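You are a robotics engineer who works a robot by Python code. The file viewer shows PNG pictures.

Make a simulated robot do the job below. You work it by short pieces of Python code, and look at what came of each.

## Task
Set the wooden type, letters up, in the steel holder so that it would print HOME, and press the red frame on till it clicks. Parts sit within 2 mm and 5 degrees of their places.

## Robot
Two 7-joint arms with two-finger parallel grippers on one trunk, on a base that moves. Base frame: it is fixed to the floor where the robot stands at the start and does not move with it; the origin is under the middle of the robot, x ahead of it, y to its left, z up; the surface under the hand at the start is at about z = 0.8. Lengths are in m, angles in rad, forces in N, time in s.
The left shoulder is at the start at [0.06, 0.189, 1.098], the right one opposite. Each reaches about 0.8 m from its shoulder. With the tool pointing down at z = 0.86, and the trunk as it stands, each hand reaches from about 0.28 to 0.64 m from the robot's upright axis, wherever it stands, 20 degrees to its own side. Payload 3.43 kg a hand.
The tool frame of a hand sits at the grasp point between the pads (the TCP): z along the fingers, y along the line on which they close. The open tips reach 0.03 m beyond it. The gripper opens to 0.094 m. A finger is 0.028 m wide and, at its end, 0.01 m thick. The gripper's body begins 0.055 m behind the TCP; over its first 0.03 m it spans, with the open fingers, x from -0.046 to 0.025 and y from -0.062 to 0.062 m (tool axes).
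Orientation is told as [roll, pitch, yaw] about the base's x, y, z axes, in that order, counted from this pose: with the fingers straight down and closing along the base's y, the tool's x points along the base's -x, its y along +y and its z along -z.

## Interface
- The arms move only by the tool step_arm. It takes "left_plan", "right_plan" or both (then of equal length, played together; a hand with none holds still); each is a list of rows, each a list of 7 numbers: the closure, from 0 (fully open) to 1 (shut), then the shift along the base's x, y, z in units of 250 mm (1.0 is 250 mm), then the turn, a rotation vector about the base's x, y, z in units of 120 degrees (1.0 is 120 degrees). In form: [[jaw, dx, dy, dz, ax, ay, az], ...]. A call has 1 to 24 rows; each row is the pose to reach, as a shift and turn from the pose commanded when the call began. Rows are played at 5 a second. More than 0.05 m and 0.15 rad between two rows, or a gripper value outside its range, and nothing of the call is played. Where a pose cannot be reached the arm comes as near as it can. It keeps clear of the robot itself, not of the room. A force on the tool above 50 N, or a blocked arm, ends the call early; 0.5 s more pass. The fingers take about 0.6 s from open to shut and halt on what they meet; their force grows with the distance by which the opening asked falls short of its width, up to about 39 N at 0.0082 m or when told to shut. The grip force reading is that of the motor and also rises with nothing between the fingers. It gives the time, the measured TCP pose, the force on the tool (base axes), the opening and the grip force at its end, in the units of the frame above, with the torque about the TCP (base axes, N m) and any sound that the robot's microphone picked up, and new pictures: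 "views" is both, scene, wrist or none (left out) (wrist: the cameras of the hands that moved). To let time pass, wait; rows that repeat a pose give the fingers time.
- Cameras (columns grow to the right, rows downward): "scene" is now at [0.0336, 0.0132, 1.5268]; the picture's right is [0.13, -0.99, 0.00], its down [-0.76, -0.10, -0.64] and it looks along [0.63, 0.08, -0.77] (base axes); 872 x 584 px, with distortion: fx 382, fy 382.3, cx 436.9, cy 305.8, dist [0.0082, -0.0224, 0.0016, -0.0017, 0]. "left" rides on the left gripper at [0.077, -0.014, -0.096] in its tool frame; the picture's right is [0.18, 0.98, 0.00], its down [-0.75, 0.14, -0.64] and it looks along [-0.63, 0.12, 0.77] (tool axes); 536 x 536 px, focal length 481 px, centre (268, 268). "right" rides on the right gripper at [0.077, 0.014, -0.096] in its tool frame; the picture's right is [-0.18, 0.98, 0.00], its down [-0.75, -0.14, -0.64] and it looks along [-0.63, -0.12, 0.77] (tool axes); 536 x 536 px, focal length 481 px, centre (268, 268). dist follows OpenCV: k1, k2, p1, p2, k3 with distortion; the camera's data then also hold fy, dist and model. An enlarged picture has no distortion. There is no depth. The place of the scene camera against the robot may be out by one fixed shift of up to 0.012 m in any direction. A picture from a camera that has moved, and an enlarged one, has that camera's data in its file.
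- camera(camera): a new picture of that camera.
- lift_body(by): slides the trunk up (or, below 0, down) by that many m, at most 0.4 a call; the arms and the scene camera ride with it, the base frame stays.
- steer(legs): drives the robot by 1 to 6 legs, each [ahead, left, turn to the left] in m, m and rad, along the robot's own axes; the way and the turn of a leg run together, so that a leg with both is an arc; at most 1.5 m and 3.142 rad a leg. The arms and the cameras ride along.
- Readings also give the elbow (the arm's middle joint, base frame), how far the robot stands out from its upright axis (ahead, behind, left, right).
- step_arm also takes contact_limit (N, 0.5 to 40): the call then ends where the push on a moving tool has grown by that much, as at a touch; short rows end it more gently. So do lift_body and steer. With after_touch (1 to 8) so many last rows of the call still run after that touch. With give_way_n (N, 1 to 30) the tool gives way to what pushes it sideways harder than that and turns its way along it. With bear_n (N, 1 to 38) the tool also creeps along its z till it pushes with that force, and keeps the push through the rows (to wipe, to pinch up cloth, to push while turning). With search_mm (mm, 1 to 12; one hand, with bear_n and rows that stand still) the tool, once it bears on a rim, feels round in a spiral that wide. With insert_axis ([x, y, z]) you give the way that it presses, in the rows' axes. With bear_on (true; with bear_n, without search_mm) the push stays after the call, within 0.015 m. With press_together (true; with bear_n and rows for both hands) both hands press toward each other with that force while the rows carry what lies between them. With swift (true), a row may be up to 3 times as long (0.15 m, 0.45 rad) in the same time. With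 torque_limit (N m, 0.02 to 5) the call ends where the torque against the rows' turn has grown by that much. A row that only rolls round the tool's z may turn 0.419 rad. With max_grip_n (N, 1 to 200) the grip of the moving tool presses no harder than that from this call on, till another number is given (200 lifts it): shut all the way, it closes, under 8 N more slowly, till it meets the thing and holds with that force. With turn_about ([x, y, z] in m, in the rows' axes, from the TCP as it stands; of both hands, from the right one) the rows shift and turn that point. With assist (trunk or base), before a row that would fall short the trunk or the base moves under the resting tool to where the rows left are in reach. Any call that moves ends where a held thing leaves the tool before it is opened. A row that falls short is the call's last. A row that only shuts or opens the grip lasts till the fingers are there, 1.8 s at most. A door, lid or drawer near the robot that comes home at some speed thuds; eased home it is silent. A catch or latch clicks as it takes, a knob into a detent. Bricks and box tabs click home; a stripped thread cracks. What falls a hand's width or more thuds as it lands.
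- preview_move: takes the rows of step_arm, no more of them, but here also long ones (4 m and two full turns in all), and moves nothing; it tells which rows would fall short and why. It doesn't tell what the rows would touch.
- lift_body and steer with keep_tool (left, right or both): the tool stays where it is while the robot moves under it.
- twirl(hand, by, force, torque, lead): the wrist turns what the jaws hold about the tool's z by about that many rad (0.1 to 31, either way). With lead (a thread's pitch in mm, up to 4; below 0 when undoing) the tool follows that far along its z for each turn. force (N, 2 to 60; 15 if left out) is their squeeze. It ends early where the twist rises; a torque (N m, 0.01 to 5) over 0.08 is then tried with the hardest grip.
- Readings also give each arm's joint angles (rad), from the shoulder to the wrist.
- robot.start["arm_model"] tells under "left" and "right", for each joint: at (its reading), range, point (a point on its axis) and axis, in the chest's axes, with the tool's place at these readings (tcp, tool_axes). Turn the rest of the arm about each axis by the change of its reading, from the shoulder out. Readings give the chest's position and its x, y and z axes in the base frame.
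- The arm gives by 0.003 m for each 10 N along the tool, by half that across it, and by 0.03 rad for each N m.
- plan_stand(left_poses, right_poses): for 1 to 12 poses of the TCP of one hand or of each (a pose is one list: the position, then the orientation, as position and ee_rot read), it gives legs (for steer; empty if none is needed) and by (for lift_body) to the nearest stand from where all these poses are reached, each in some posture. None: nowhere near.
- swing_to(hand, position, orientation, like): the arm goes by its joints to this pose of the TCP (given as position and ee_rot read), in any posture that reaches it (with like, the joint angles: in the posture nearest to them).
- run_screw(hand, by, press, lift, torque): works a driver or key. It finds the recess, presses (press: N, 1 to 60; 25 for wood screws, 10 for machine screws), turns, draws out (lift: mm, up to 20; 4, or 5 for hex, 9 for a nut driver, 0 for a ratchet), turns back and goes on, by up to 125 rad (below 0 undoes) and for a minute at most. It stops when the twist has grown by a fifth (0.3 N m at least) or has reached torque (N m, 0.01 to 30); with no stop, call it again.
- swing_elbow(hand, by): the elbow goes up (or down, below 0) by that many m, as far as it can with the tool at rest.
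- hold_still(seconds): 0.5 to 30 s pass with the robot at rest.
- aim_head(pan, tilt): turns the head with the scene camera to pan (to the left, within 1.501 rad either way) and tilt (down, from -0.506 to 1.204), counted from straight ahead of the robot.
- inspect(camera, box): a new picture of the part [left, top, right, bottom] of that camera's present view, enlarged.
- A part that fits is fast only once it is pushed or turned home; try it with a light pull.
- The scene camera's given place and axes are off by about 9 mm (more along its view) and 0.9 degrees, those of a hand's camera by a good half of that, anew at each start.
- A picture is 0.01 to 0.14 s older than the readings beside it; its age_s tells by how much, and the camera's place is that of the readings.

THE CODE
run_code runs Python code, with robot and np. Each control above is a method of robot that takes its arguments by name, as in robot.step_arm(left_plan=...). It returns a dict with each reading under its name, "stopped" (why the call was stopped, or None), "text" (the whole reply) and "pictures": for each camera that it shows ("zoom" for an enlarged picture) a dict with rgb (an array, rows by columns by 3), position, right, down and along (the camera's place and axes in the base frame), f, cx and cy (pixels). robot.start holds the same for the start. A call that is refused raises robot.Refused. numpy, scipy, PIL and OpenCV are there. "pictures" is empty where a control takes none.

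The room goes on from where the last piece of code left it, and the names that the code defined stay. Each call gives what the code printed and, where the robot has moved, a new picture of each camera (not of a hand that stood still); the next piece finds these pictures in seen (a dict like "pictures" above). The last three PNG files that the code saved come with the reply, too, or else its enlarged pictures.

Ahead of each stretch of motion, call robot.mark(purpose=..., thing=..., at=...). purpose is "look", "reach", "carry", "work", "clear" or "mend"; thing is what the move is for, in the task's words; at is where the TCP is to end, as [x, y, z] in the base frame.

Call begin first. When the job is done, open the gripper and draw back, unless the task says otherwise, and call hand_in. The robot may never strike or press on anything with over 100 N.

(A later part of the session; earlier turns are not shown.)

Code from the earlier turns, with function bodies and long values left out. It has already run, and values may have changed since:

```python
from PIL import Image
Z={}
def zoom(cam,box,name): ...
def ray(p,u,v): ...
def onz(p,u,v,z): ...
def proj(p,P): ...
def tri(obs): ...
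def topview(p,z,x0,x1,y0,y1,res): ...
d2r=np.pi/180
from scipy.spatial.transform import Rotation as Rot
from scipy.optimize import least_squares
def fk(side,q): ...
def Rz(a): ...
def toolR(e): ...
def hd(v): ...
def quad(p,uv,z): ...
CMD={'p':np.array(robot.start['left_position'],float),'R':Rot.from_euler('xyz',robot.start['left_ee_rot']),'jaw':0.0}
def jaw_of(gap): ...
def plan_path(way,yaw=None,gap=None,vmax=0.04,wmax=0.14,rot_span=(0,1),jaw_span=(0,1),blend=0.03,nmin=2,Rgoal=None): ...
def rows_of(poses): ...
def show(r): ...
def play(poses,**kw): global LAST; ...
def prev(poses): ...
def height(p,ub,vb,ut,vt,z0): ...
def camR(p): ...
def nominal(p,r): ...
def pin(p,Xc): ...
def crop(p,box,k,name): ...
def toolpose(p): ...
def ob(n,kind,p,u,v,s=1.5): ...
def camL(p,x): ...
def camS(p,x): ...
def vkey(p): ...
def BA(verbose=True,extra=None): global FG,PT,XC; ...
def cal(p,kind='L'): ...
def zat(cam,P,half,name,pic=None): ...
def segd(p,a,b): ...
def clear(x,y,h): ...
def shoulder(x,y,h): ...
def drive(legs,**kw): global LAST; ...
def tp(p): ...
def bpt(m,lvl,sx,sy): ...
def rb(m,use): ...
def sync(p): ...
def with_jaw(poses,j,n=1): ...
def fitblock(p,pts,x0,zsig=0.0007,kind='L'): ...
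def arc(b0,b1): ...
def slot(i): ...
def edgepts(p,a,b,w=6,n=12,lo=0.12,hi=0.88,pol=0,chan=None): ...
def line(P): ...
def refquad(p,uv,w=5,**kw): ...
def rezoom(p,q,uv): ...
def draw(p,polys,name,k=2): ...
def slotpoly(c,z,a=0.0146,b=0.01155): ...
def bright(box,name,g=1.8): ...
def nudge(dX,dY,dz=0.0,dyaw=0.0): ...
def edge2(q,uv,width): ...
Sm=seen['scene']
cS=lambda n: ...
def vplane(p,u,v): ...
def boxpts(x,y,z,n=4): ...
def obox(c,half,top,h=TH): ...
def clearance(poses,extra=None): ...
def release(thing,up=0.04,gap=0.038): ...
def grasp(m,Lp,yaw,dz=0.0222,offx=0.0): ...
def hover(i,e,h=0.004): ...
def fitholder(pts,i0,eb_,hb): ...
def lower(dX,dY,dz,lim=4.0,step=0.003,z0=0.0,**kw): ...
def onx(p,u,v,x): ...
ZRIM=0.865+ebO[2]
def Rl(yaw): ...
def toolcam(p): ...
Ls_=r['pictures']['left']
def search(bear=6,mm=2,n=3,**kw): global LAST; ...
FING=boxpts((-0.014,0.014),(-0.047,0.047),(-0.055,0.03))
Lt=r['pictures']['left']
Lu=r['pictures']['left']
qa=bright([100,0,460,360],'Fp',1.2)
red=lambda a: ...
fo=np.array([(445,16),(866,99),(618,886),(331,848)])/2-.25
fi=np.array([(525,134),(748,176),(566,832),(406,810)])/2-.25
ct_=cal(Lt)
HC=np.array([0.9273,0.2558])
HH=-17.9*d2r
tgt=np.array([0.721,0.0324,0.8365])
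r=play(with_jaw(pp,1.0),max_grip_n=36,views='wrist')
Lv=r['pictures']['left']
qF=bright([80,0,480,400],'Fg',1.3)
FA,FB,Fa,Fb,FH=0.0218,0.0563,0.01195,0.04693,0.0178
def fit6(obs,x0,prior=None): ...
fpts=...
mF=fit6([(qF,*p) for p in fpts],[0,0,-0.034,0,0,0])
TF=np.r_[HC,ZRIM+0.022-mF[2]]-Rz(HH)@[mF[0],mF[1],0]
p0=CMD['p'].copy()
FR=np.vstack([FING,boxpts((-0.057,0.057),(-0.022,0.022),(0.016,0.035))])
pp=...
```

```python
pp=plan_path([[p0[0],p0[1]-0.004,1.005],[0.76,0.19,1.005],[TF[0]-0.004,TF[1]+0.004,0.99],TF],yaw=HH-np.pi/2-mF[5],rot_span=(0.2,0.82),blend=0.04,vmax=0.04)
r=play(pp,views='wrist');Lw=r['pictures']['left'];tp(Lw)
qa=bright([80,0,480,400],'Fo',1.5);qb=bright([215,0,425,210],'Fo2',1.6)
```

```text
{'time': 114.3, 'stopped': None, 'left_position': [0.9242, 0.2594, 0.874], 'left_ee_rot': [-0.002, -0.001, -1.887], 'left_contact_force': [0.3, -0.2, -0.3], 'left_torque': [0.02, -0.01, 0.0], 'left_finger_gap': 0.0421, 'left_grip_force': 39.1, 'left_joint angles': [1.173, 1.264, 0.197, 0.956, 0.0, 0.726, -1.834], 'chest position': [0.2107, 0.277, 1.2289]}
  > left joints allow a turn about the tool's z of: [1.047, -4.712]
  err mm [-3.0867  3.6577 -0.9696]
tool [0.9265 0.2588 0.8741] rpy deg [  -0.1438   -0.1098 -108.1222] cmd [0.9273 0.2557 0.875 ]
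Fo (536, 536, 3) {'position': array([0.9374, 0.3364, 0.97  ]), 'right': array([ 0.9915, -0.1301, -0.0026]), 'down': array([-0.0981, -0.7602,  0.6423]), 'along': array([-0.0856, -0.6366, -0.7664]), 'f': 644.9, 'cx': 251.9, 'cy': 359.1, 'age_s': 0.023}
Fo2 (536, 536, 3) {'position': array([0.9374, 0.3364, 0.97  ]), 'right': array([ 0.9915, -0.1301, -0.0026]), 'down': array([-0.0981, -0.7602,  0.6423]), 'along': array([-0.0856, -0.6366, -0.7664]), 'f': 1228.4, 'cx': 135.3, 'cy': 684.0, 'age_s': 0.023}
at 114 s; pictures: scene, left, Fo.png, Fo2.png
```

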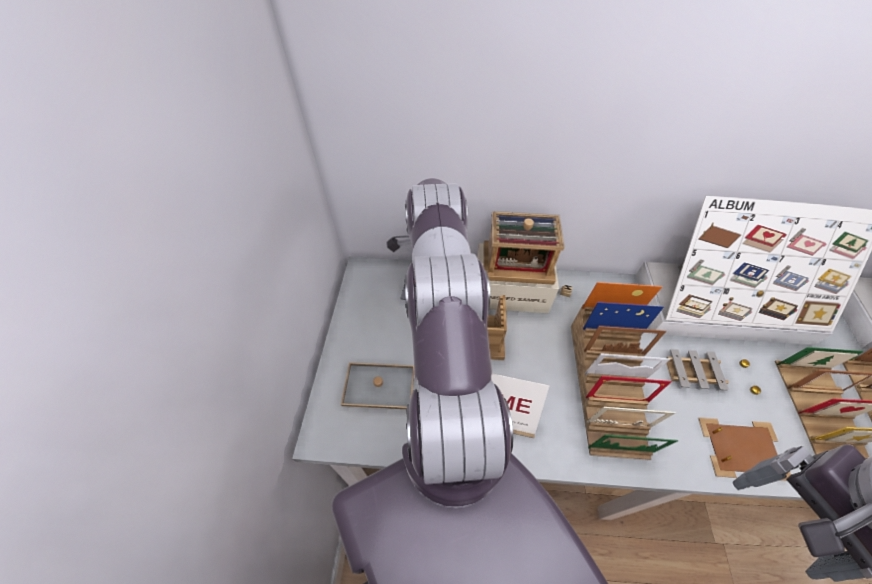

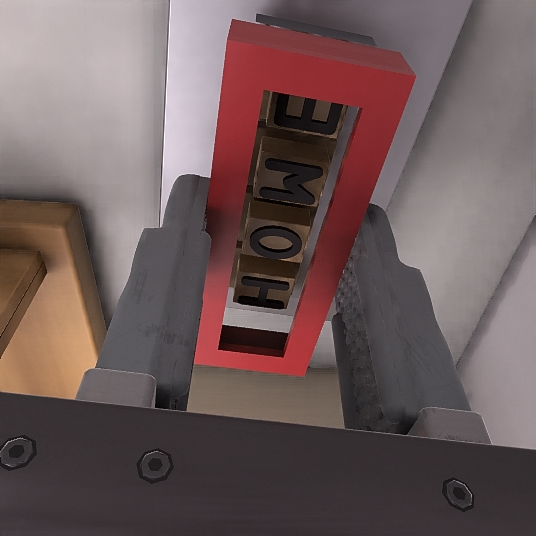

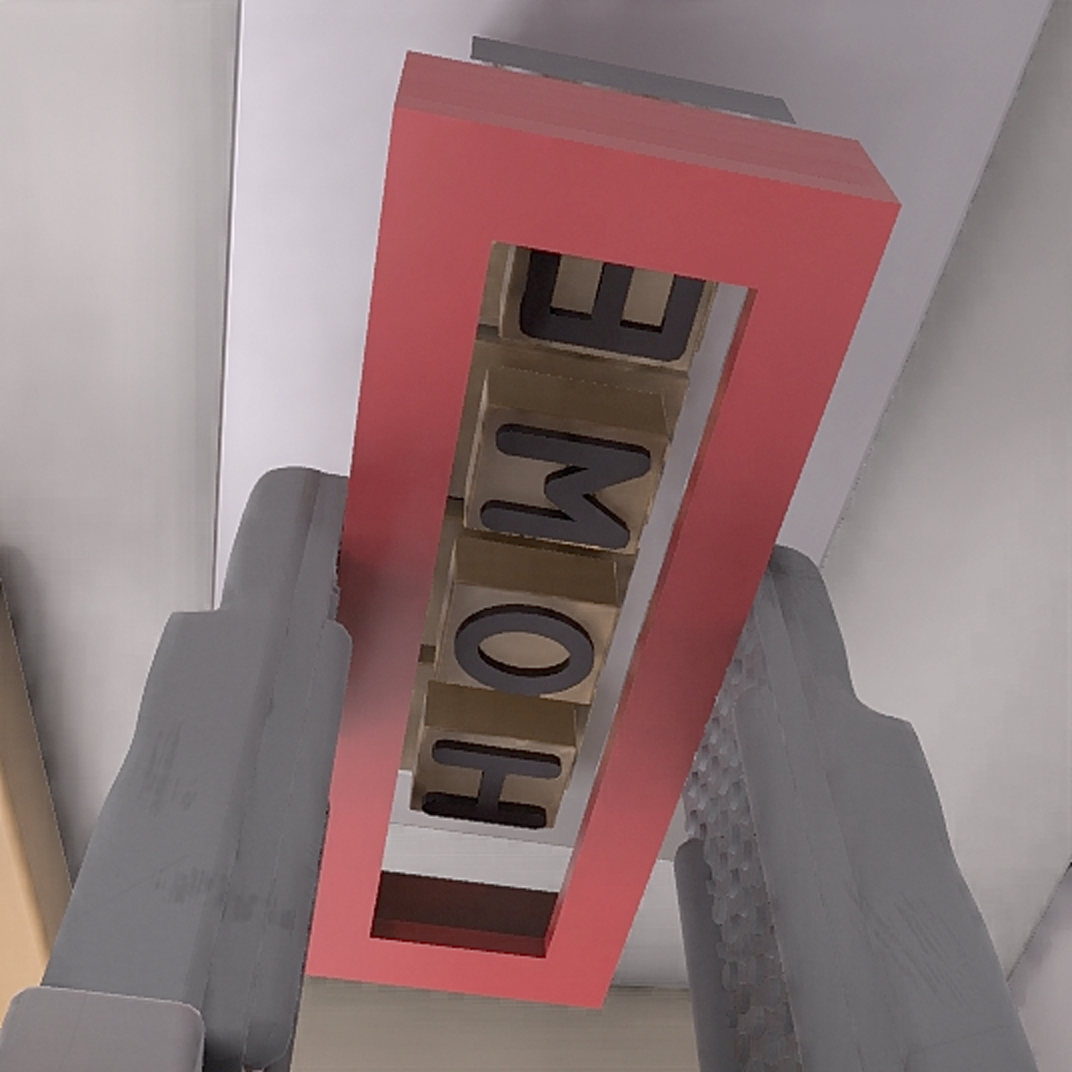

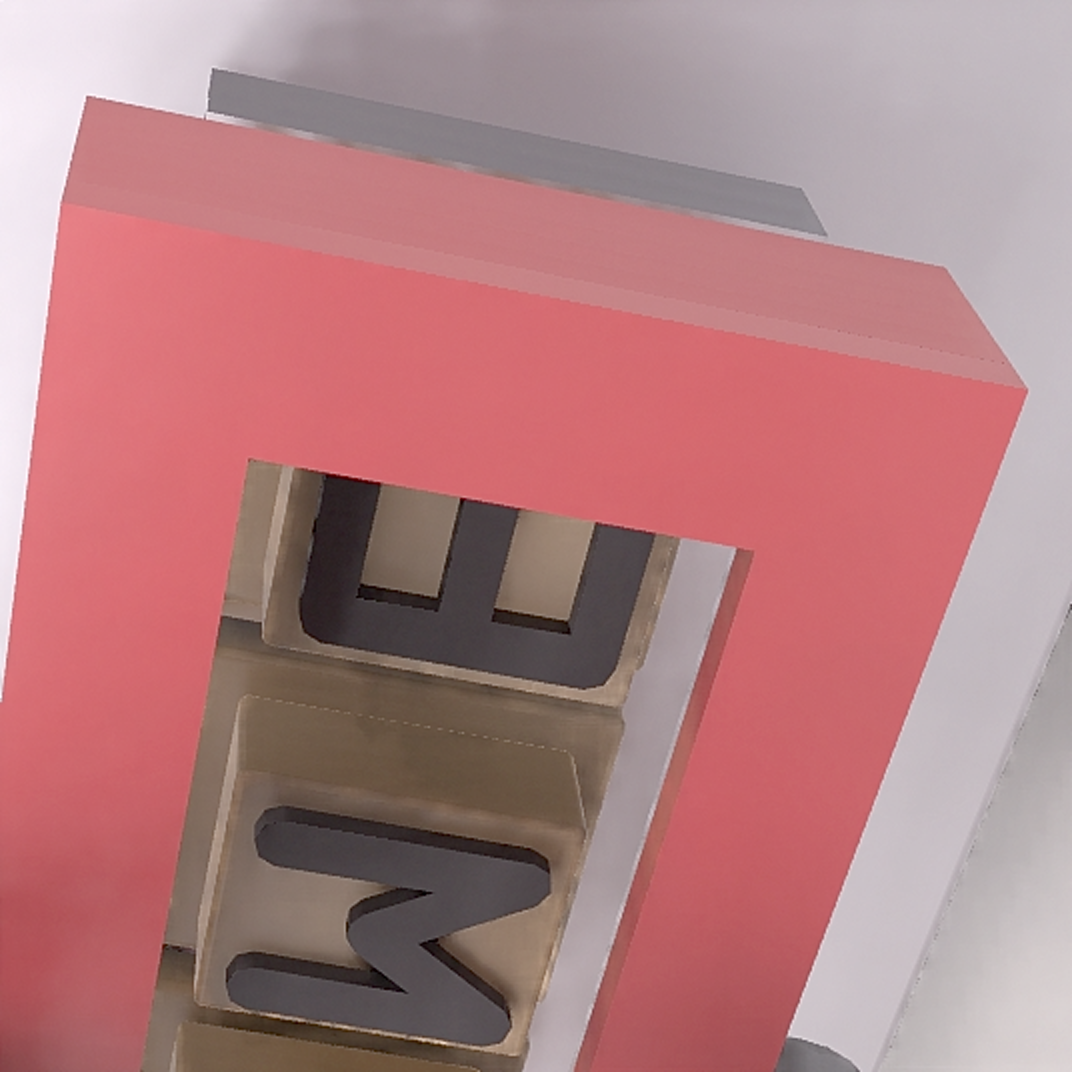

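```python
fp2=[(qb,(-FA,FB,0),86,95),(qb,(FA,FB,0),945,267),(qb,(-FA,FB,FH),61,199),(qb,(FA,FB,FH),1028,389),(qb,(-Fa,Fb,FH),248,458),(qb,(Fa,Fb,FH),753,550),(qa,(FA,-FB,FH),603,1009),(qa,(Fa,-Fb,FH),546,957),(qa,(-Fa,-Fb,FH),370,936)]
mF=fit6(fp2,mF)
RA,RB=0.01839,0.05288
def fitH(obs,lines,x0):
    def f(m):
        R=Rot.from_rotvec(m[3:6]).as_matrix()
        r=list(np.ravel([proj(toolcam(q),m[:3]+R@np.array(P))[0]-[u/2-.25,v/2-.25] for q,P,u,v in obs]))
        for q,X,u,v in lines:
            a,b=proj(toolcam(q),[m[:3]+R@[X,yy,-0.01] for yy in (0.05,-0.05)]);t=(b-a)/np.linalg.norm(b-a);w=np.array([u/2-.25,v/2-.25])-a
            r.append(t[0]*w[1]-t[1]*w[0])
        return r+[m[3]/0.004,m[4]/0.004]
    s=least_squares(f,x0,x_scale=0.001);print('holder',1000*s.x[:3],np.degrees(s.x[3:]),np.round(s.fun,1));return s.x
rim=[(qb,(-RA,RB,0),206,112),(qb,(RA,RB,0),828,237),(qb,(-RA,RB,-0.0101),211,68),(qb,(RA,RB,-0.0101),802,188)]
m0=fitH(rim,[],[0,0,-0.056,0,0,0])
pl=[(241,0),(216,606),(1052,0),(822,565)]
print([1000*onz(toolcam(qa),u/2-.25,v/2-.25,m0[2]-0.01) for u,v in pl+[(390,823),(575,848)]])
mHd=fitH(rim,[(qa,X,u,v) for X,(u,v) in zip((-0.0448,-0.0448,0.0448,0.0448),pl)],m0)
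e=mHd[:3]-mF[:3];print('offset',1000*e,np.degrees(mHd[5]-mF[5]))
print('from poses',1000*Rz(-HH)@(np.r_[HC,ZRIM]-toolpose(Lw)[0]))
```

```text
[ -0.0197   0.033  -34.3874] [-0.0381  0.0053  0.1354] [-0.1  0.4  0.5  0.2 -0.4  0.2 -0.  -0.6  0.5 -0.2 -0.2  0.2 -0.8 -0.5
  0.1  0.2  0.1  0.1]
holder [  2.6956  -1.3164 -56.3296] [ 0.0434 -0.041   0.0964] [ 0.2 -0.2  0.4 -0.1 -0.2  0.2 -0.4  0.2  0.2 -0.2]
[array([-41.8798,  50.433 , -66.3296]), array([-41.3328, -33.6533, -66.3296]), array([ 47.2839,  66.9927, -66.3296]), array([ 47.4321,  -9.3891, -66.3296]), array([ -9.2051, -75.2078, -66.3296]), array([ 24.2879, -75.3091, -66.3296])]
holder [  2.8903  -1.4407 -56.9332] [ 0.1046 -0.14    0.2311] [ 0.7  0.2  0.  -0.6  0.4  0.6 -0.6 -0.3 -0.6 -1.   0.   0.3  0.5 -0.6]
offset [  2.91    -1.4737 -22.5458] 0.09567442966338528
from poses [  1.7023  -2.5661 -55.6251]
at 114 s; pictures: none, as the robot has not moved
```

```python
PW=0.0445
mHd=fitH(rim,[(qa,X,u,v) for X,(u,v) in zip((-PW,-PW,PW,PW),pl)],m0)
e=mHd[:3]-mF[:3];dy=mHd[5]-mF[5];print('offset',1000*e,np.degrees(dy))
def inholder(q,u,v,h,m):
    R=Rot.from_rotvec(m[3:6]).as_matrix();o,d=ray(toolcam(q),u/2-.25,v/2-.25);o=R.T@(o-m[:3]);d=R.T@d;return o+d*(h-o[2])/d[2]
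FE=dict(e1=inholder(qb,358,598,0.0168,mHd),e2=inholder(qb,438,611,0.0168,mHd),e3=inholder(qb,491,621,0.0168,mHd),e4=inholder(qb,569,635,0.0168,mHd),m=inholder(qb,420,943,0.0168,mHd),h1=inholder(qa,478,801,0.0168,mHd),h2=inholder(qa,498,804,0.0168,mHd))
print({k:1000*v for k,v in FE.items()})
Fo2_=qb;mHd0=mHd.copy()
tgt=CMD['p']+Rz(HH)@[0.9*e[0],0.9*e[1],e[2]+0.0035]
r=play(plan_path([tgt+[0,0,0.010],tgt],yaw=CMD['yaw']+dy,Rgoal=Rot.from_euler('z',dy)*CMD['R'],vmax=0.01,blend=0.004),views='wrist');tp(r['pictures']['left'])
qa=bright([80,0,480,400],'Fo',1.5);qb=bright([215,0,425,210],'Fo2',1.8)
```

```text
holder [  2.7963  -1.3122 -56.3268] [ 0.0698 -0.1355  0.2056] [ 0.1  0.1  0.6 -0.4 -0.1  0.5 -0.1 -0.1  0.1 -0.7 -0.6 -0.1  0.3 -0.6]
offset [  2.816   -1.3452 -21.9394] 0.07026485566055903
{'e1': array([-5.9874, 33.4005, 16.8   ]), 'e2': array([-1.334 , 33.4742, 16.8   ]), 'e3': array([ 1.7854, 33.4425, 16.8   ]), 'e4': array([ 6.3948, 33.4376, 16.8   ]), 'm': array([ 2.358 , 12.0933, 16.8   ]), 'h1': array([ -1.5584, -40.2468,  16.8   ]), 'h2': array([  1.404 , -40.3065,  16.8   ])}
{'time': 115.6, 'stopped': None, 'left_position': [0.9269, 0.2563, 0.8554], 'left_ee_rot': [-0.002, -0.001, -1.887], 'left_contact_force': [-0.1, -0.6, -0.6], 'left_torque': [0.0, -0.01, 0.0], 'left_finger_gap': 0.0421, 'left_grip_force': 39.0, 'left_joint angles': [1.169, 1.335, 0.182, 0.895, 0.0, 0.73, -1.829], 'chest position': [0.2106, 0.2771, 1.2289]}
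  > left joints allow a turn about the tool's z of: [1.047, -4.712]
  err mm [-2.4263  2.4888 -1.1301]
tool [0.9274 0.2581 0.8549] rpy deg [  -0.1947    0.001  -108.0167] cmd [0.9293 0.2538 0.8565]
Fo (536, 536, 3) {'position': array([0.9382, 0.3356, 0.9509]), 'right': array([ 0.9917, -0.1283, -0.0031]), 'down': array([-0.0965, -0.7617,  0.6407]), 'along': array([-0.0846, -0.6351, -0.7677]), 'f': 644.9, 'cx': 251.9, 'cy': 359.1, 'age_s': 0.023}
Fo2 (536, 536, 3) {'position': array([0.9382, 0.3356, 0.9509]), 'right': array([ 0.9917, -0.1283, -0.0031]), 'down': array([-0.0965, -0.7617,  0.6407]), 'along': array([-0.0846, -0.6351, -0.7677]), 'f': 1228.4, 'cx': 135.3, 'cy': 684.0, 'age_s': 0.023}
at 116 s; pictures: scene, left, Fo.png, Fo2.png
```

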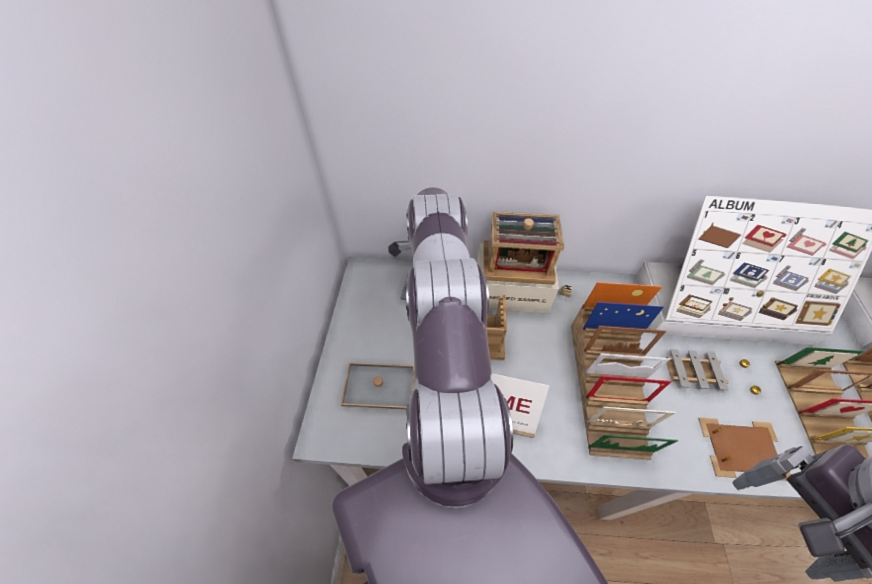

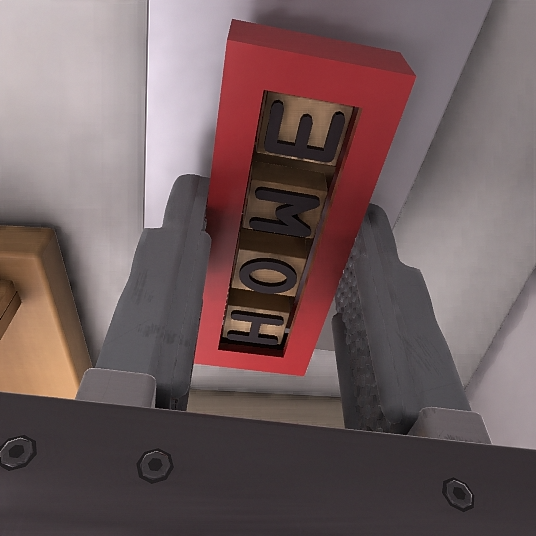

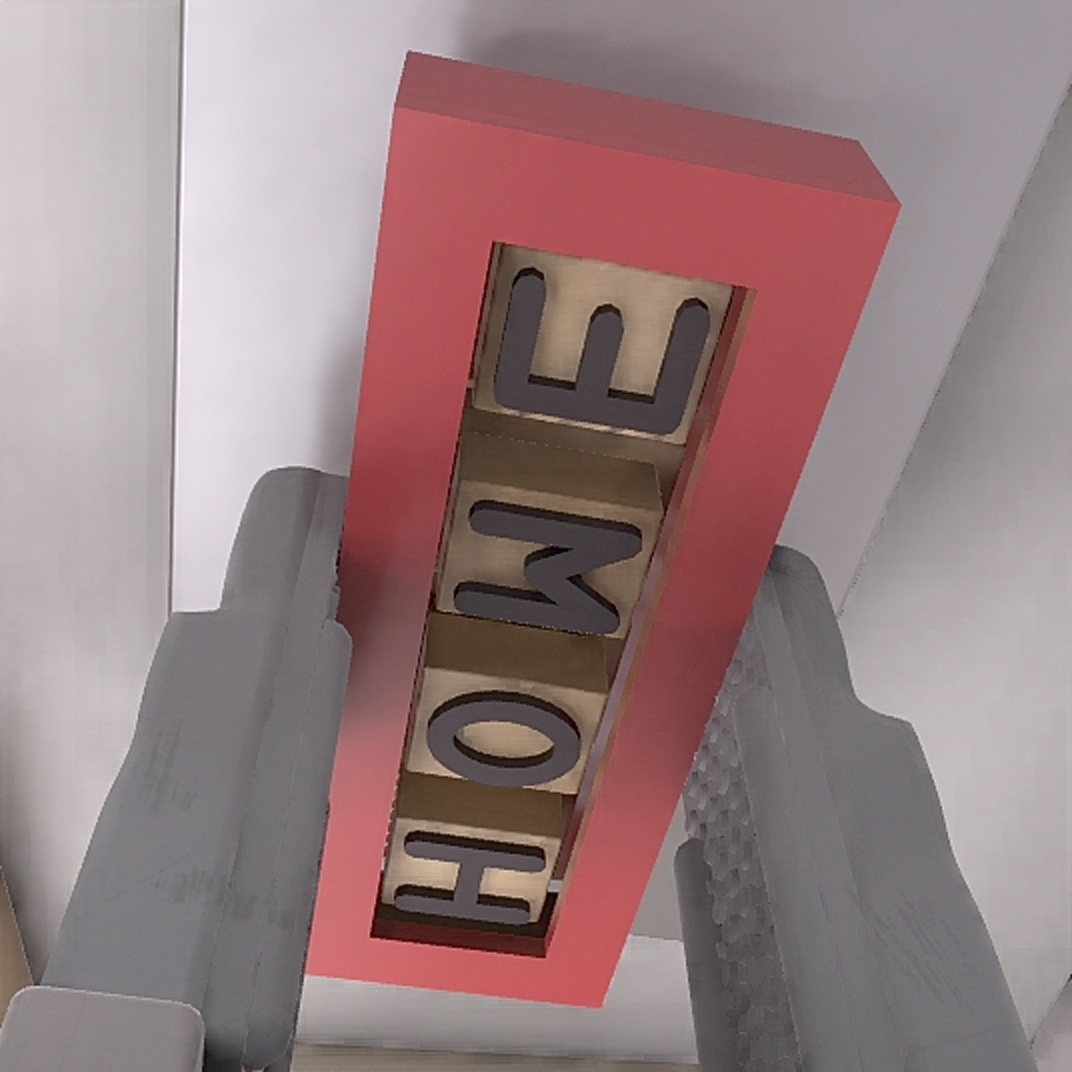

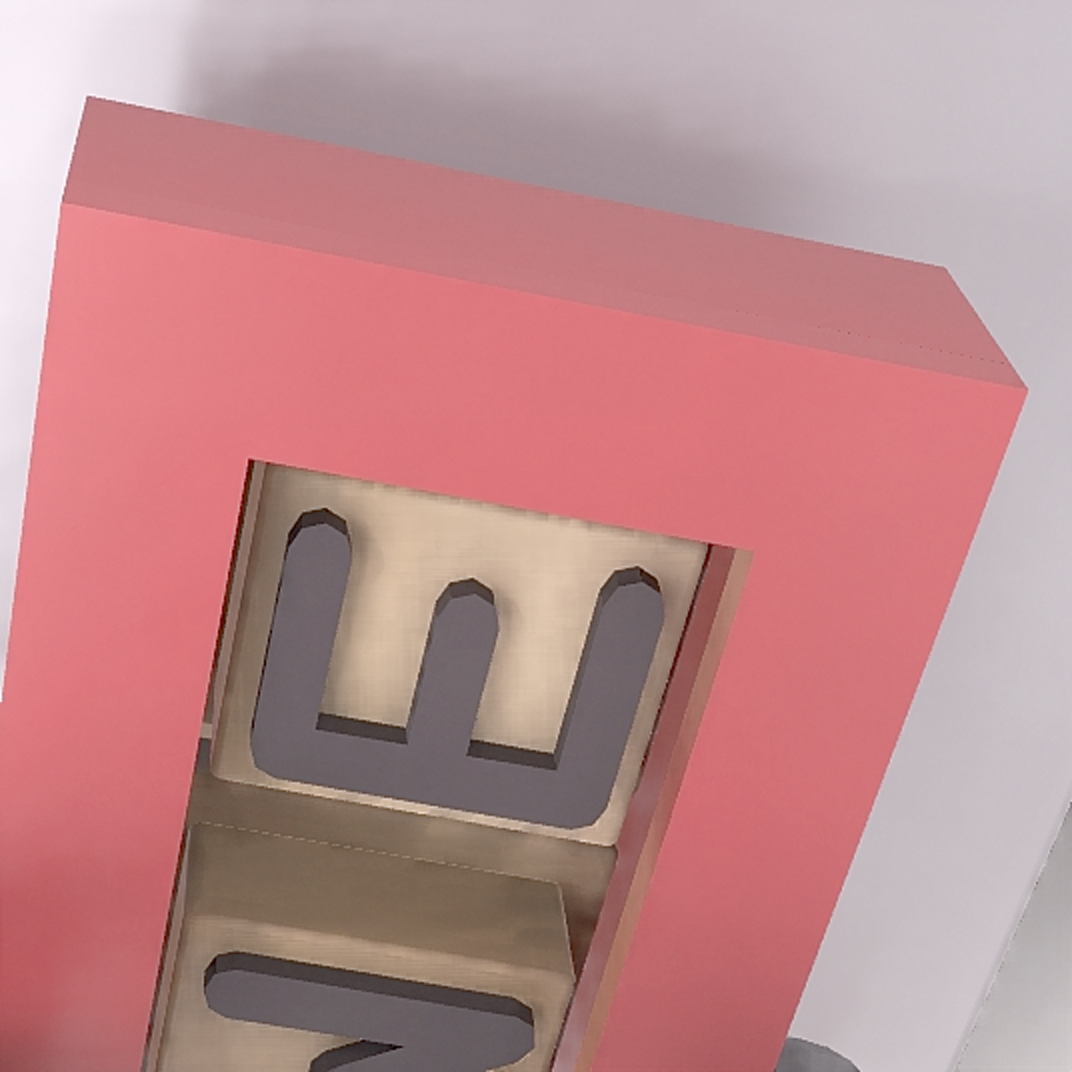

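```python
feat=[(qb,FE['e1'],316,729),(qb,FE['e2'],406,744),(qb,FE['e3'],467,754),(qb,FE['e4'],555,769),(qa,FE['m'],564,576),(qa,FE['h1'],454,896),(qa,FE['h2'],475,899)]
pl2=[(186,0),(173,608),(1071,82),(838,618)]
mHd=fitH(feat,[(qa,X,u,v) for X,(u,v) in zip((-PW,-PW,PW,PW),pl2)],[0,0,-0.037,0,0,0])
e=mHd[:3]-mF[:3];dy=mHd[5]-mF[5];print('offset',1000*e,np.degrees(dy))
# far inner wall of the frame, for the play
print('inner wall',1000*onz(toolcam(qa),470/2-.25,881/2-.25,mF[2]))
qc=bright([190,260,320,390],'Fo3',2.0)
```

```text
holder [ -0.0452  -0.5731 -36.9166] [-0.0193 -0.267  -0.0166] [ 0.4 -0.2  0.5 -0.4 -0.2  0.2 -0.4  0.5  1.   0.7 -0.2 -0.3  0.3 -0.2
 -0.4 -0.8 -0.6 -0.1 -0.1 -1.2]
offset [-0.0255 -0.6061 -2.5292] -0.15201678213869868
inner wall [  2.2028 -53.014  -34.3874]
Fo3 (536, 536, 3) {'position': array([0.9382, 0.3356, 0.9509]), 'right': array([ 0.9917, -0.1283, -0.0031]), 'down': array([-0.0965, -0.7617,  0.6407]), 'along': array([-0.0846, -0.6351, -0.7677]), 'f': 1984.4, 'cx': 321.6, 'cy': 33.0, 'age_s': 0.023}
at 116 s; pictures: Fo3.png
```

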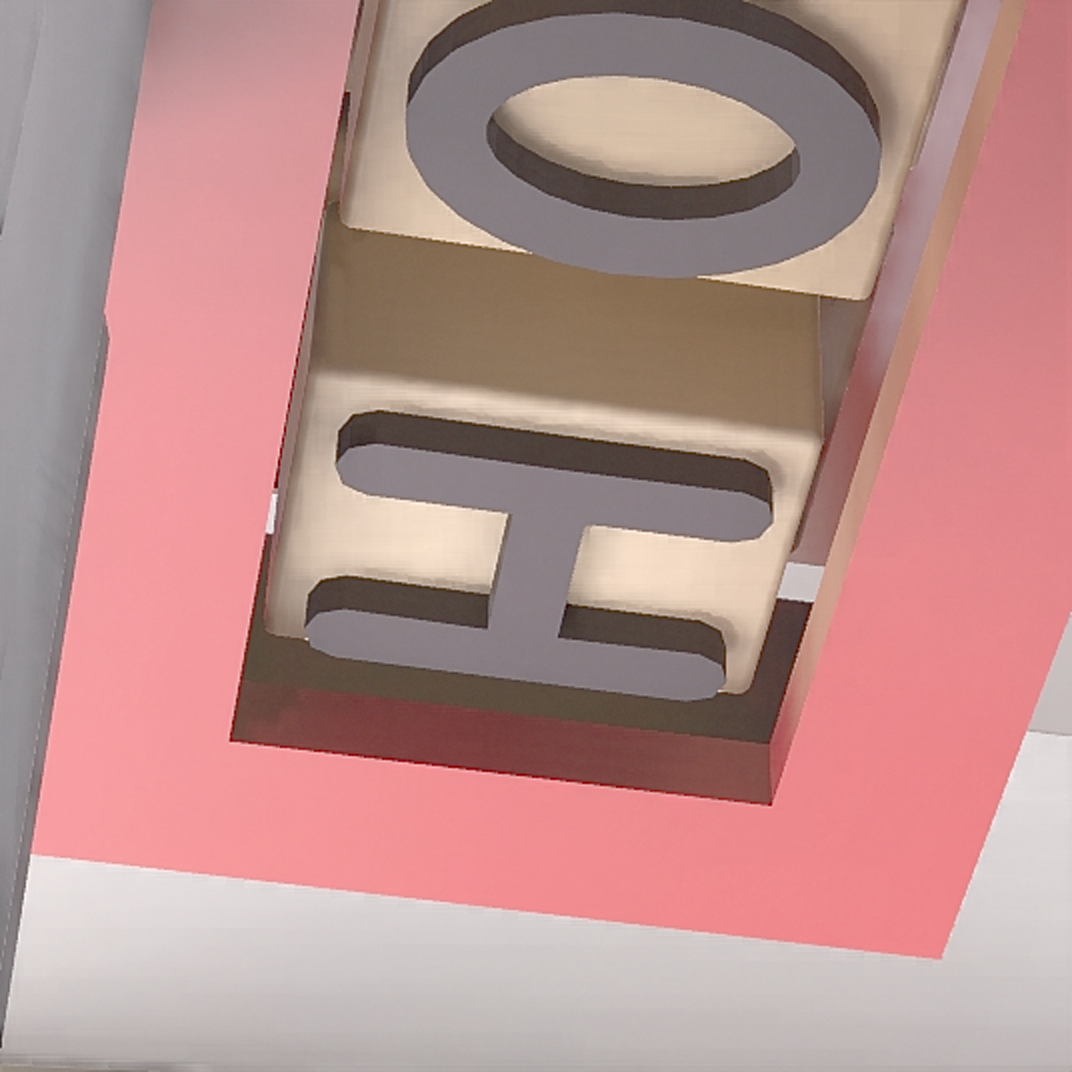

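```python
print('rim far',1000*onz(toolcam(qc),800/2-.25,564/2-.25,mHd[2]),'wall',1000*onz(toolcam(qc),795/2-.25,601/2-.25,mF[2]))
r=lower(e[0],0.9*e[1],e[2]-0.013,lim=6.0,z0=0.0)
qa=bright([80,0,480,400],'Fo',1.5)
```

```text
rim far [ 15.1744 -53.2163 -36.9166] wall [ 14.8465 -53.1567 -34.3874]
{'time': 117.7, 'stopped': "stopped in row 7 (left hand): the force on the tool changed by as much as was asked; the commanded pose now lies on the row's line, as far along as the tool got", 'left_position': [0.9264, 0.2573, 0.8418], 'left_ee_rot': [0.001, 0.002, -1.885], 'left_contact_force': [-0.2, 0.9, 0.7], 'left_torque': [-0.01, -0.08, 0.0], 'left_finger_gap': 0.0421, 'left_grip_force': 39.1, 'left_joint angles': [1.168, 1.372, 0.18, 0.871, -0.003, 0.716, -1.826], 'chest position': [0.2102, 0.2773, 1.2289]}
  > left joints allow a turn about the tool's z of: [1.047, -4.712]
  > heard: snap
  > stopped in row 7 (left hand): the force on the tool changed by as much as was asked; the commanded pose now lies on the row's line, as far along as the tool got
STOPPED
tool [0.9272 0.2564 0.8437] rpy deg [   0.1723    0.1455 -108.0535] cmd [0.9264 0.2573 0.8418]
Fo (536, 536, 3) {'position': array([0.9374, 0.3338, 0.9399]), 'right': array([ 0.9917, -0.1289,  0.0037]), 'down': array([-0.1014, -0.7618,  0.6397]), 'along': array([-0.0798, -0.6347, -0.7686]), 'f': 644.9, 'cx': 251.9, 'cy': 359.1, 'age_s': 0.023}
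at 118 s; pictures: scene, left, Fo.png
```

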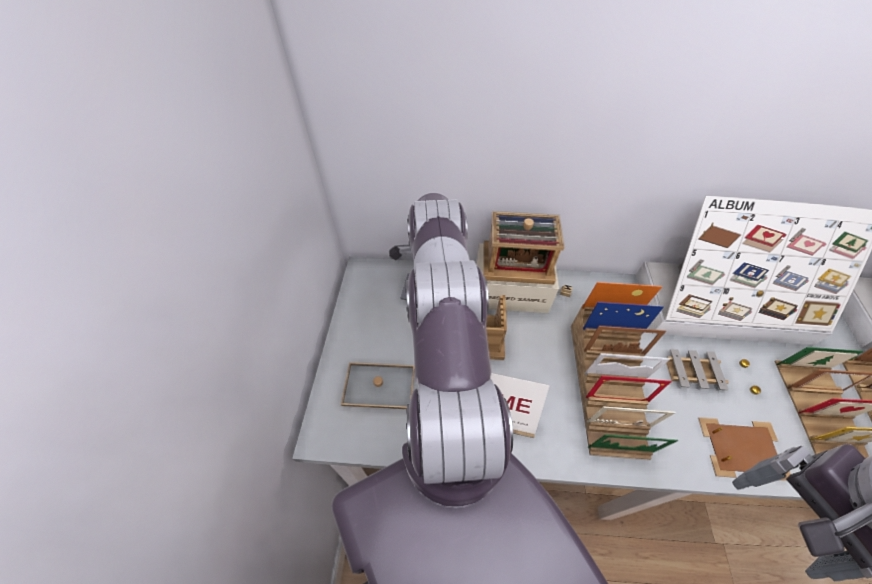

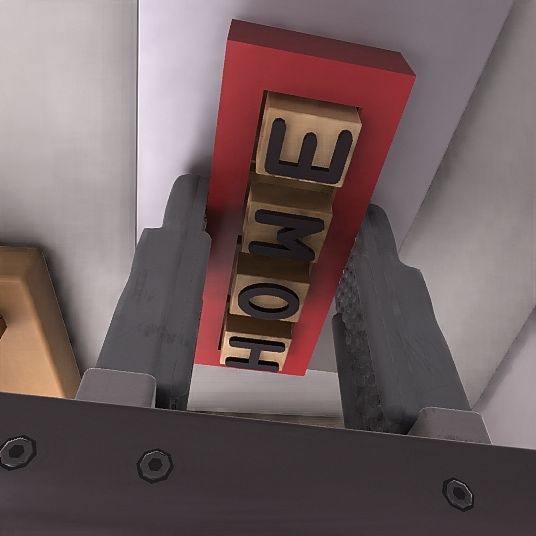

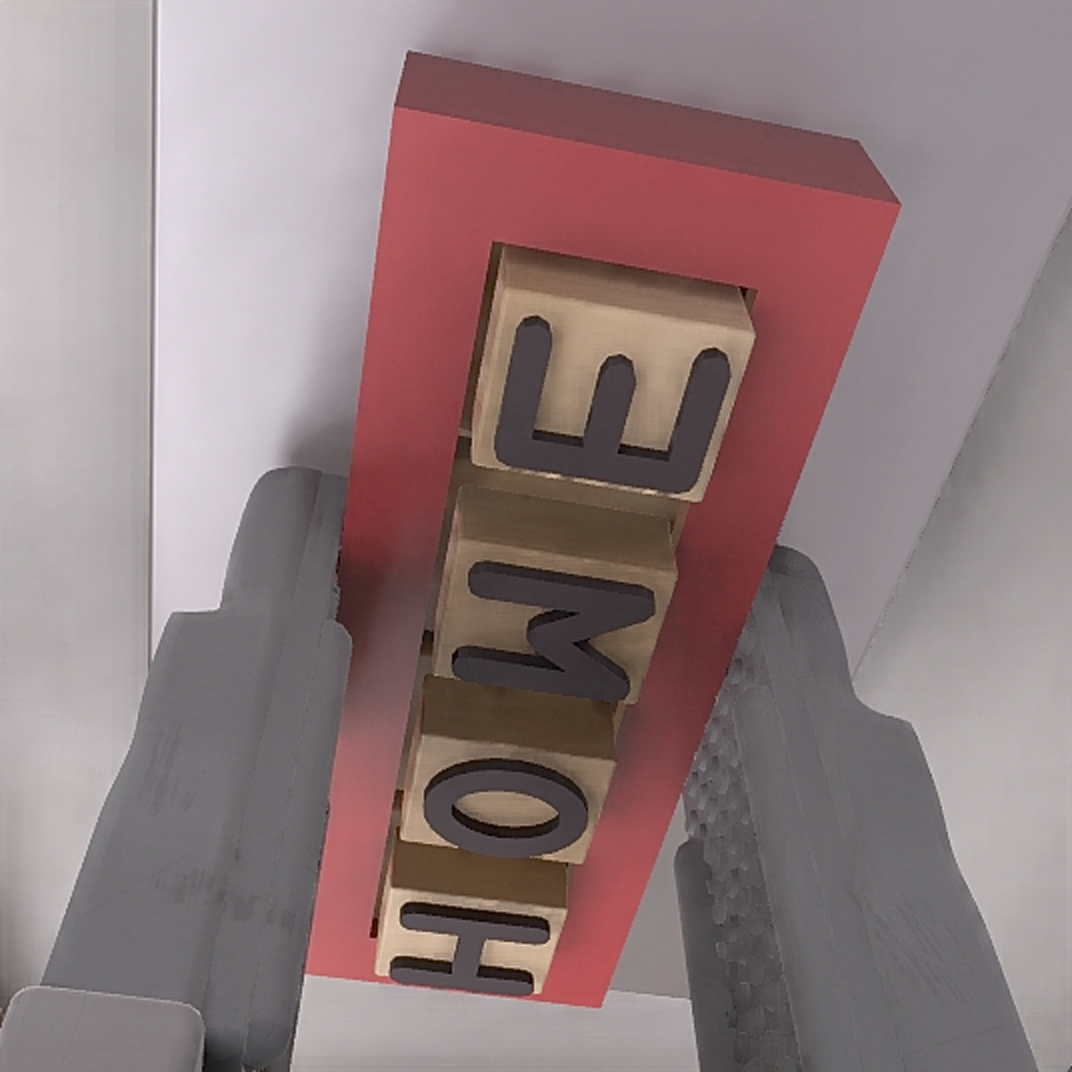

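```python
feat=[(qa,FE['e1'],533,439),(qa,FE['e2'],584,447),(qa,FE['e3'],618,453),(qa,FE['e4'],668,461),(qa,FE['m'],573,642),(qa,FE['h1'],453,964),(qa,FE['h2'],476,967)]
pl3=[(161,0),(155,660),(1071,203),(852,683)]
mHd=fitH(feat,[(qa,X,u,v) for X,(u,v) in zip((-PW,-PW,PW,PW),pl3)],[0,0,-0.025,0,0,0])
print('offset',1000*(mHd[:3]-mF[:3]),np.degrees(mHd[3:]-mF[3:]))
robot.mark(purpose="work",thing="red frame",at=list(CMD['p']))
ps=[(1.0,CMD['p']+[0,0,-z],CMD['R'],CMD['yaw']) for z in (0.002,0.004,0.0055)]
r=play(ps,contact_limit=18)
```

```text
holder [  0.1653  -0.1996 -25.0666] [ 0.0217 -0.0459  0.0554] [ 0.   0.   0.1 -0.  -0.1 -0.  -0.2  0.2  0.1 -0.4  0.2  0.1  0.3  0.2
  0.1 -0.4  0.1 -0.3  0.1 -0.2]
offset [ 0.185  -0.2327  9.3208] [ 0.0598 -0.0511 -0.08  ]
{'time': 118.5, 'stopped': None, 'left_position': [0.9264, 0.2573, 0.8418], 'left_ee_rot': [0.003, 0.002, -1.885], 'left_contact_force': [-2.2, 2.9, 11.2], 'left_torque': [0.03, 0.08, -0.04], 'left_finger_gap': 0.0421, 'left_grip_force': 38.7, 'left_joint angles': [1.166, 1.384, 0.173, 0.857, -0.003, 0.724, -1.824], 'chest position': [0.2076, 0.2789, 1.2292]}
  > left joints allow a turn about the tool's z of: [1.047, -4.712]
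  err mm [0.  0.  5.5]
at 119 s; pictures: scene
```

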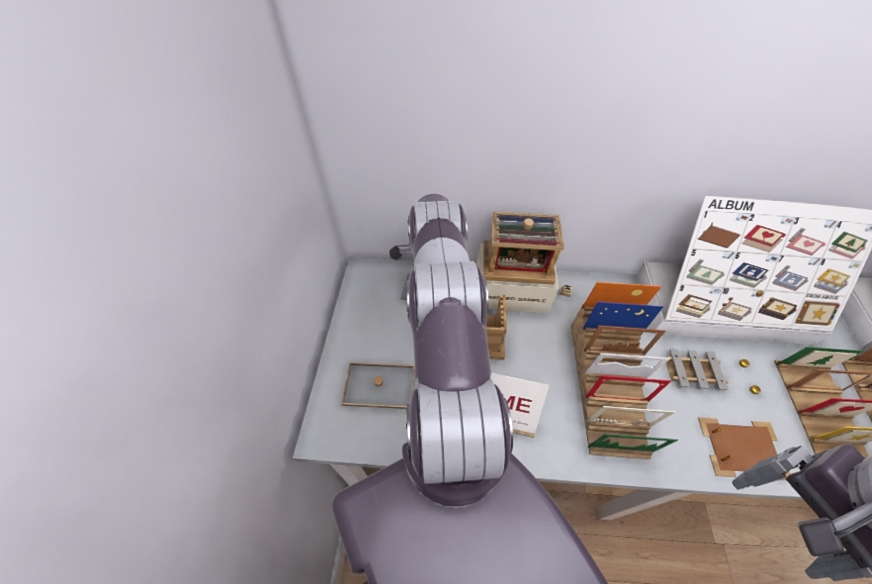

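```python
q1=bright([80,0,480,400],'Fpress',1.5)
ps=[(1.0,CMD['p']+[0,0,z],CMD['R'],CMD['yaw']) for z in (0.003,0.006,0.0078,0.0078,0.0078)]
r=play(ps)
q2=bright([80,0,480,400],'Fpull',1.5)
```

```text
Fpress (536, 536, 3) {'position': array([0.9373, 0.3337, 0.9399]), 'right': array([ 0.9917, -0.1289,  0.004 ]), 'down': array([-0.1016, -0.7621,  0.6394]), 'along': array([-0.0794, -0.6345, -0.7689]), 'f': 644.9, 'cx': 251.9, 'cy': 359.1, 'age_s': 0.04}
{'time': 119.6, 'stopped': None, 'left_position': [0.9264, 0.2573, 0.8418], 'left_ee_rot': [0.001, 0.002, -1.885], 'left_contact_force': [0.5, 3.3, -3.7], 'left_torque': [0.02, -0.07, -0.01], 'left_finger_gap': 0.0421, 'left_grip_force': 38.8, 'left_joint angles': [1.166, 1.365, 0.183, 0.876, -0.005, 0.71, -1.824], 'chest position': [0.2111, 0.2784, 1.2303]}
  > left joints allow a turn about the tool's z of: [1.047, -4.712]
  err mm [ 0.   0.  -2.3]
Fpull (536, 536, 3) {'position': array([0.9374, 0.3337, 0.9399]), 'right': array([ 0.9917, -0.1288,  0.0035]), 'down': array([-0.1013, -0.7621,  0.6394]), 'along': array([-0.0798, -0.6344, -0.7689]), 'f': 644.9, 'cx': 251.9, 'cy': 359.1, 'age_s': 0.04}
at 120 s; pictures: scene, Fpress.png, Fpull.png
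```

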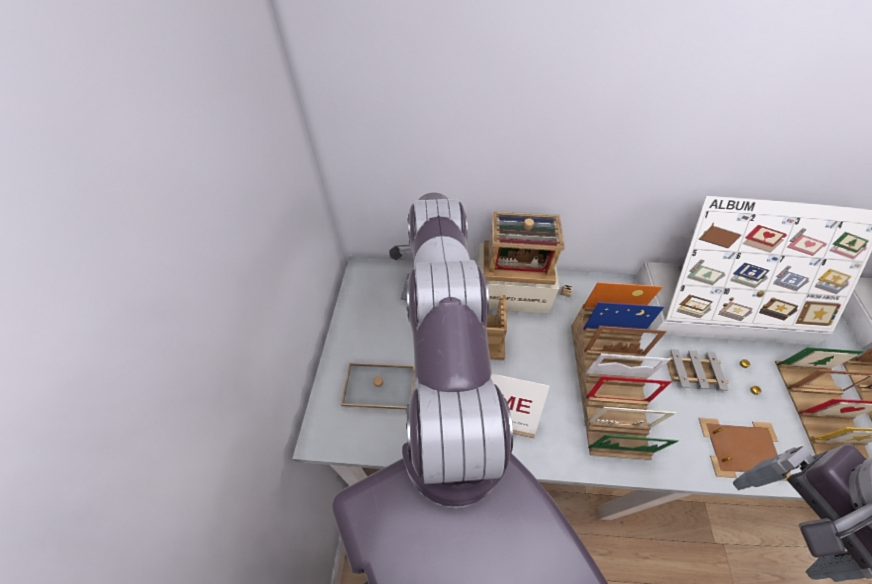

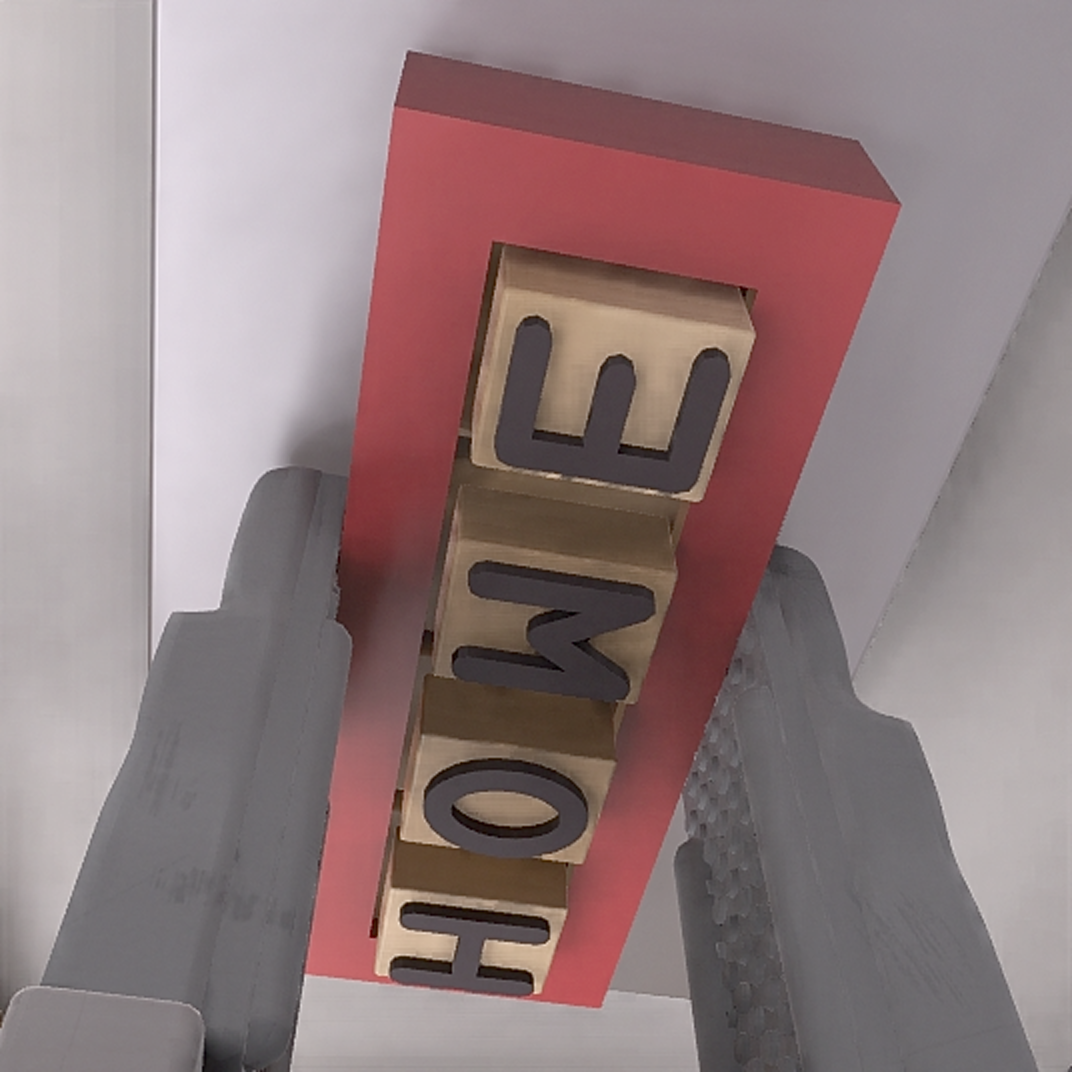

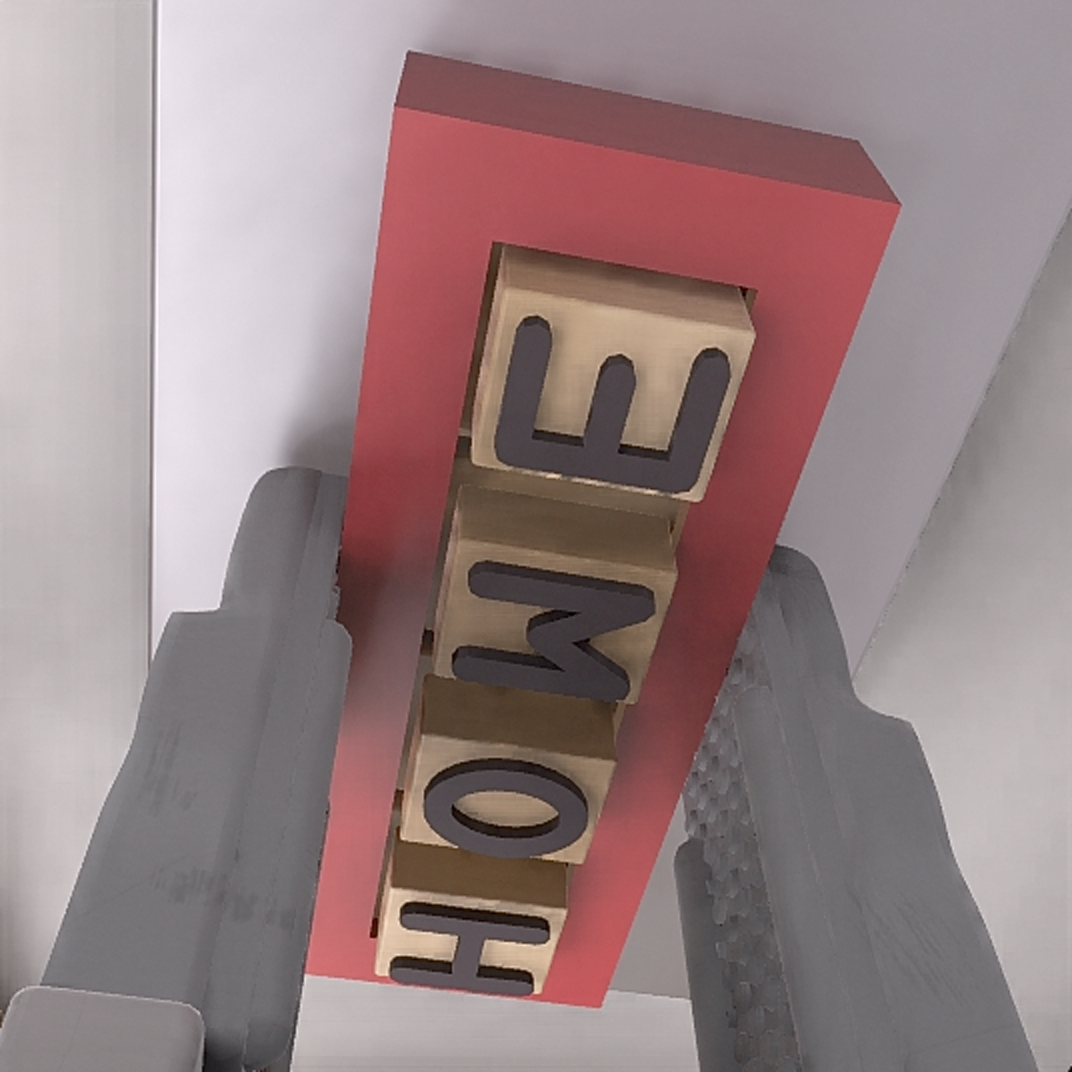

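```python
END=np.array([0.72,0.10,1.03])
robot.mark(purpose="clear",thing="red frame",at=list(END))
save=dict(CMD);j=jaw_of(0.062);pn=CMD['p']+[0,0.0004,-0.002]
head=[(1.0,pn,CMD['R'],CMD['yaw']),(j,pn,CMD['R'],CMD['yaw'])]
CMD['p']=pn;CMD['jaw']=j
tail=plan_path([[pn[0]-0.004,pn[1],1.0],[0.80,0.21,1.02],END],gap=0.094,jaw_span=(0.5,1),blend=0.04,vmax=0.035)
clearance(tail,FING);CMD.update(save)
t=robot.preview_move(left_plan=rows_of(head+tail))['text'];print(t)
assert t.startswith('every row')
r=play(head+tail,views='both')
zat('scene',[0.93,0.257,0.82],26,'final',r['pictures']['scene'])
Image.fromarray(Z['final']['rgb'][:,::-1]).save('mirror.png')
d=np.abs(r['pictures']['scene']['rgb'].astype(int)-Sm['rgb'].astype(int)).max(2)
Image.fromarray(np.clip(d*3,0,255).astype(np.uint8)).save('diff.png')
```

```text
{'bwall': (0.06, 1), 'shadowbox': (0.036, 1), 'pedestal': (0.071, 1), 'sample': (0.043, 8), 'sbase': (0.074, 9)}
every row is in reach
{'time': 123.2, 'stopped': None, 'left_position': [0.7229, 0.0963, 1.0316], 'left_ee_rot': [-0.002, 0.001, -1.879], 'left_contact_force': [-0.1, -0.3, -0.3], 'left_torque': [-0.02, 0.02, 0.01], 'left_finger_gap': 0.0915, 'left_grip_force': 0.0, 'left_joint angles': [0.684, 0.401, 0.445, 1.778, -0.002, 0.517, -1.339], 'chest position': [0.2092, 0.2772, 1.2296]}
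  > left joints allow a turn about the tool's z of: [1.571, -4.363]
  err mm [ 2.9 -3.7  1.6]
final (583, 872, 3) {'position': array([0.2755, 0.3221, 1.6523]), 'right': array([-0.1244, -0.9922, -0.0006]), 'down': array([-0.8076,  0.1016, -0.5809]), 'along': array([ 0.5765, -0.0718, -0.814 ]), 'f': 4268.2, 'cx': 501.6, 'cy': 501.6, 'age_s': 0.017}
at 123 s; pictures: scene, left, final.png, mirror.png, diff.png
```

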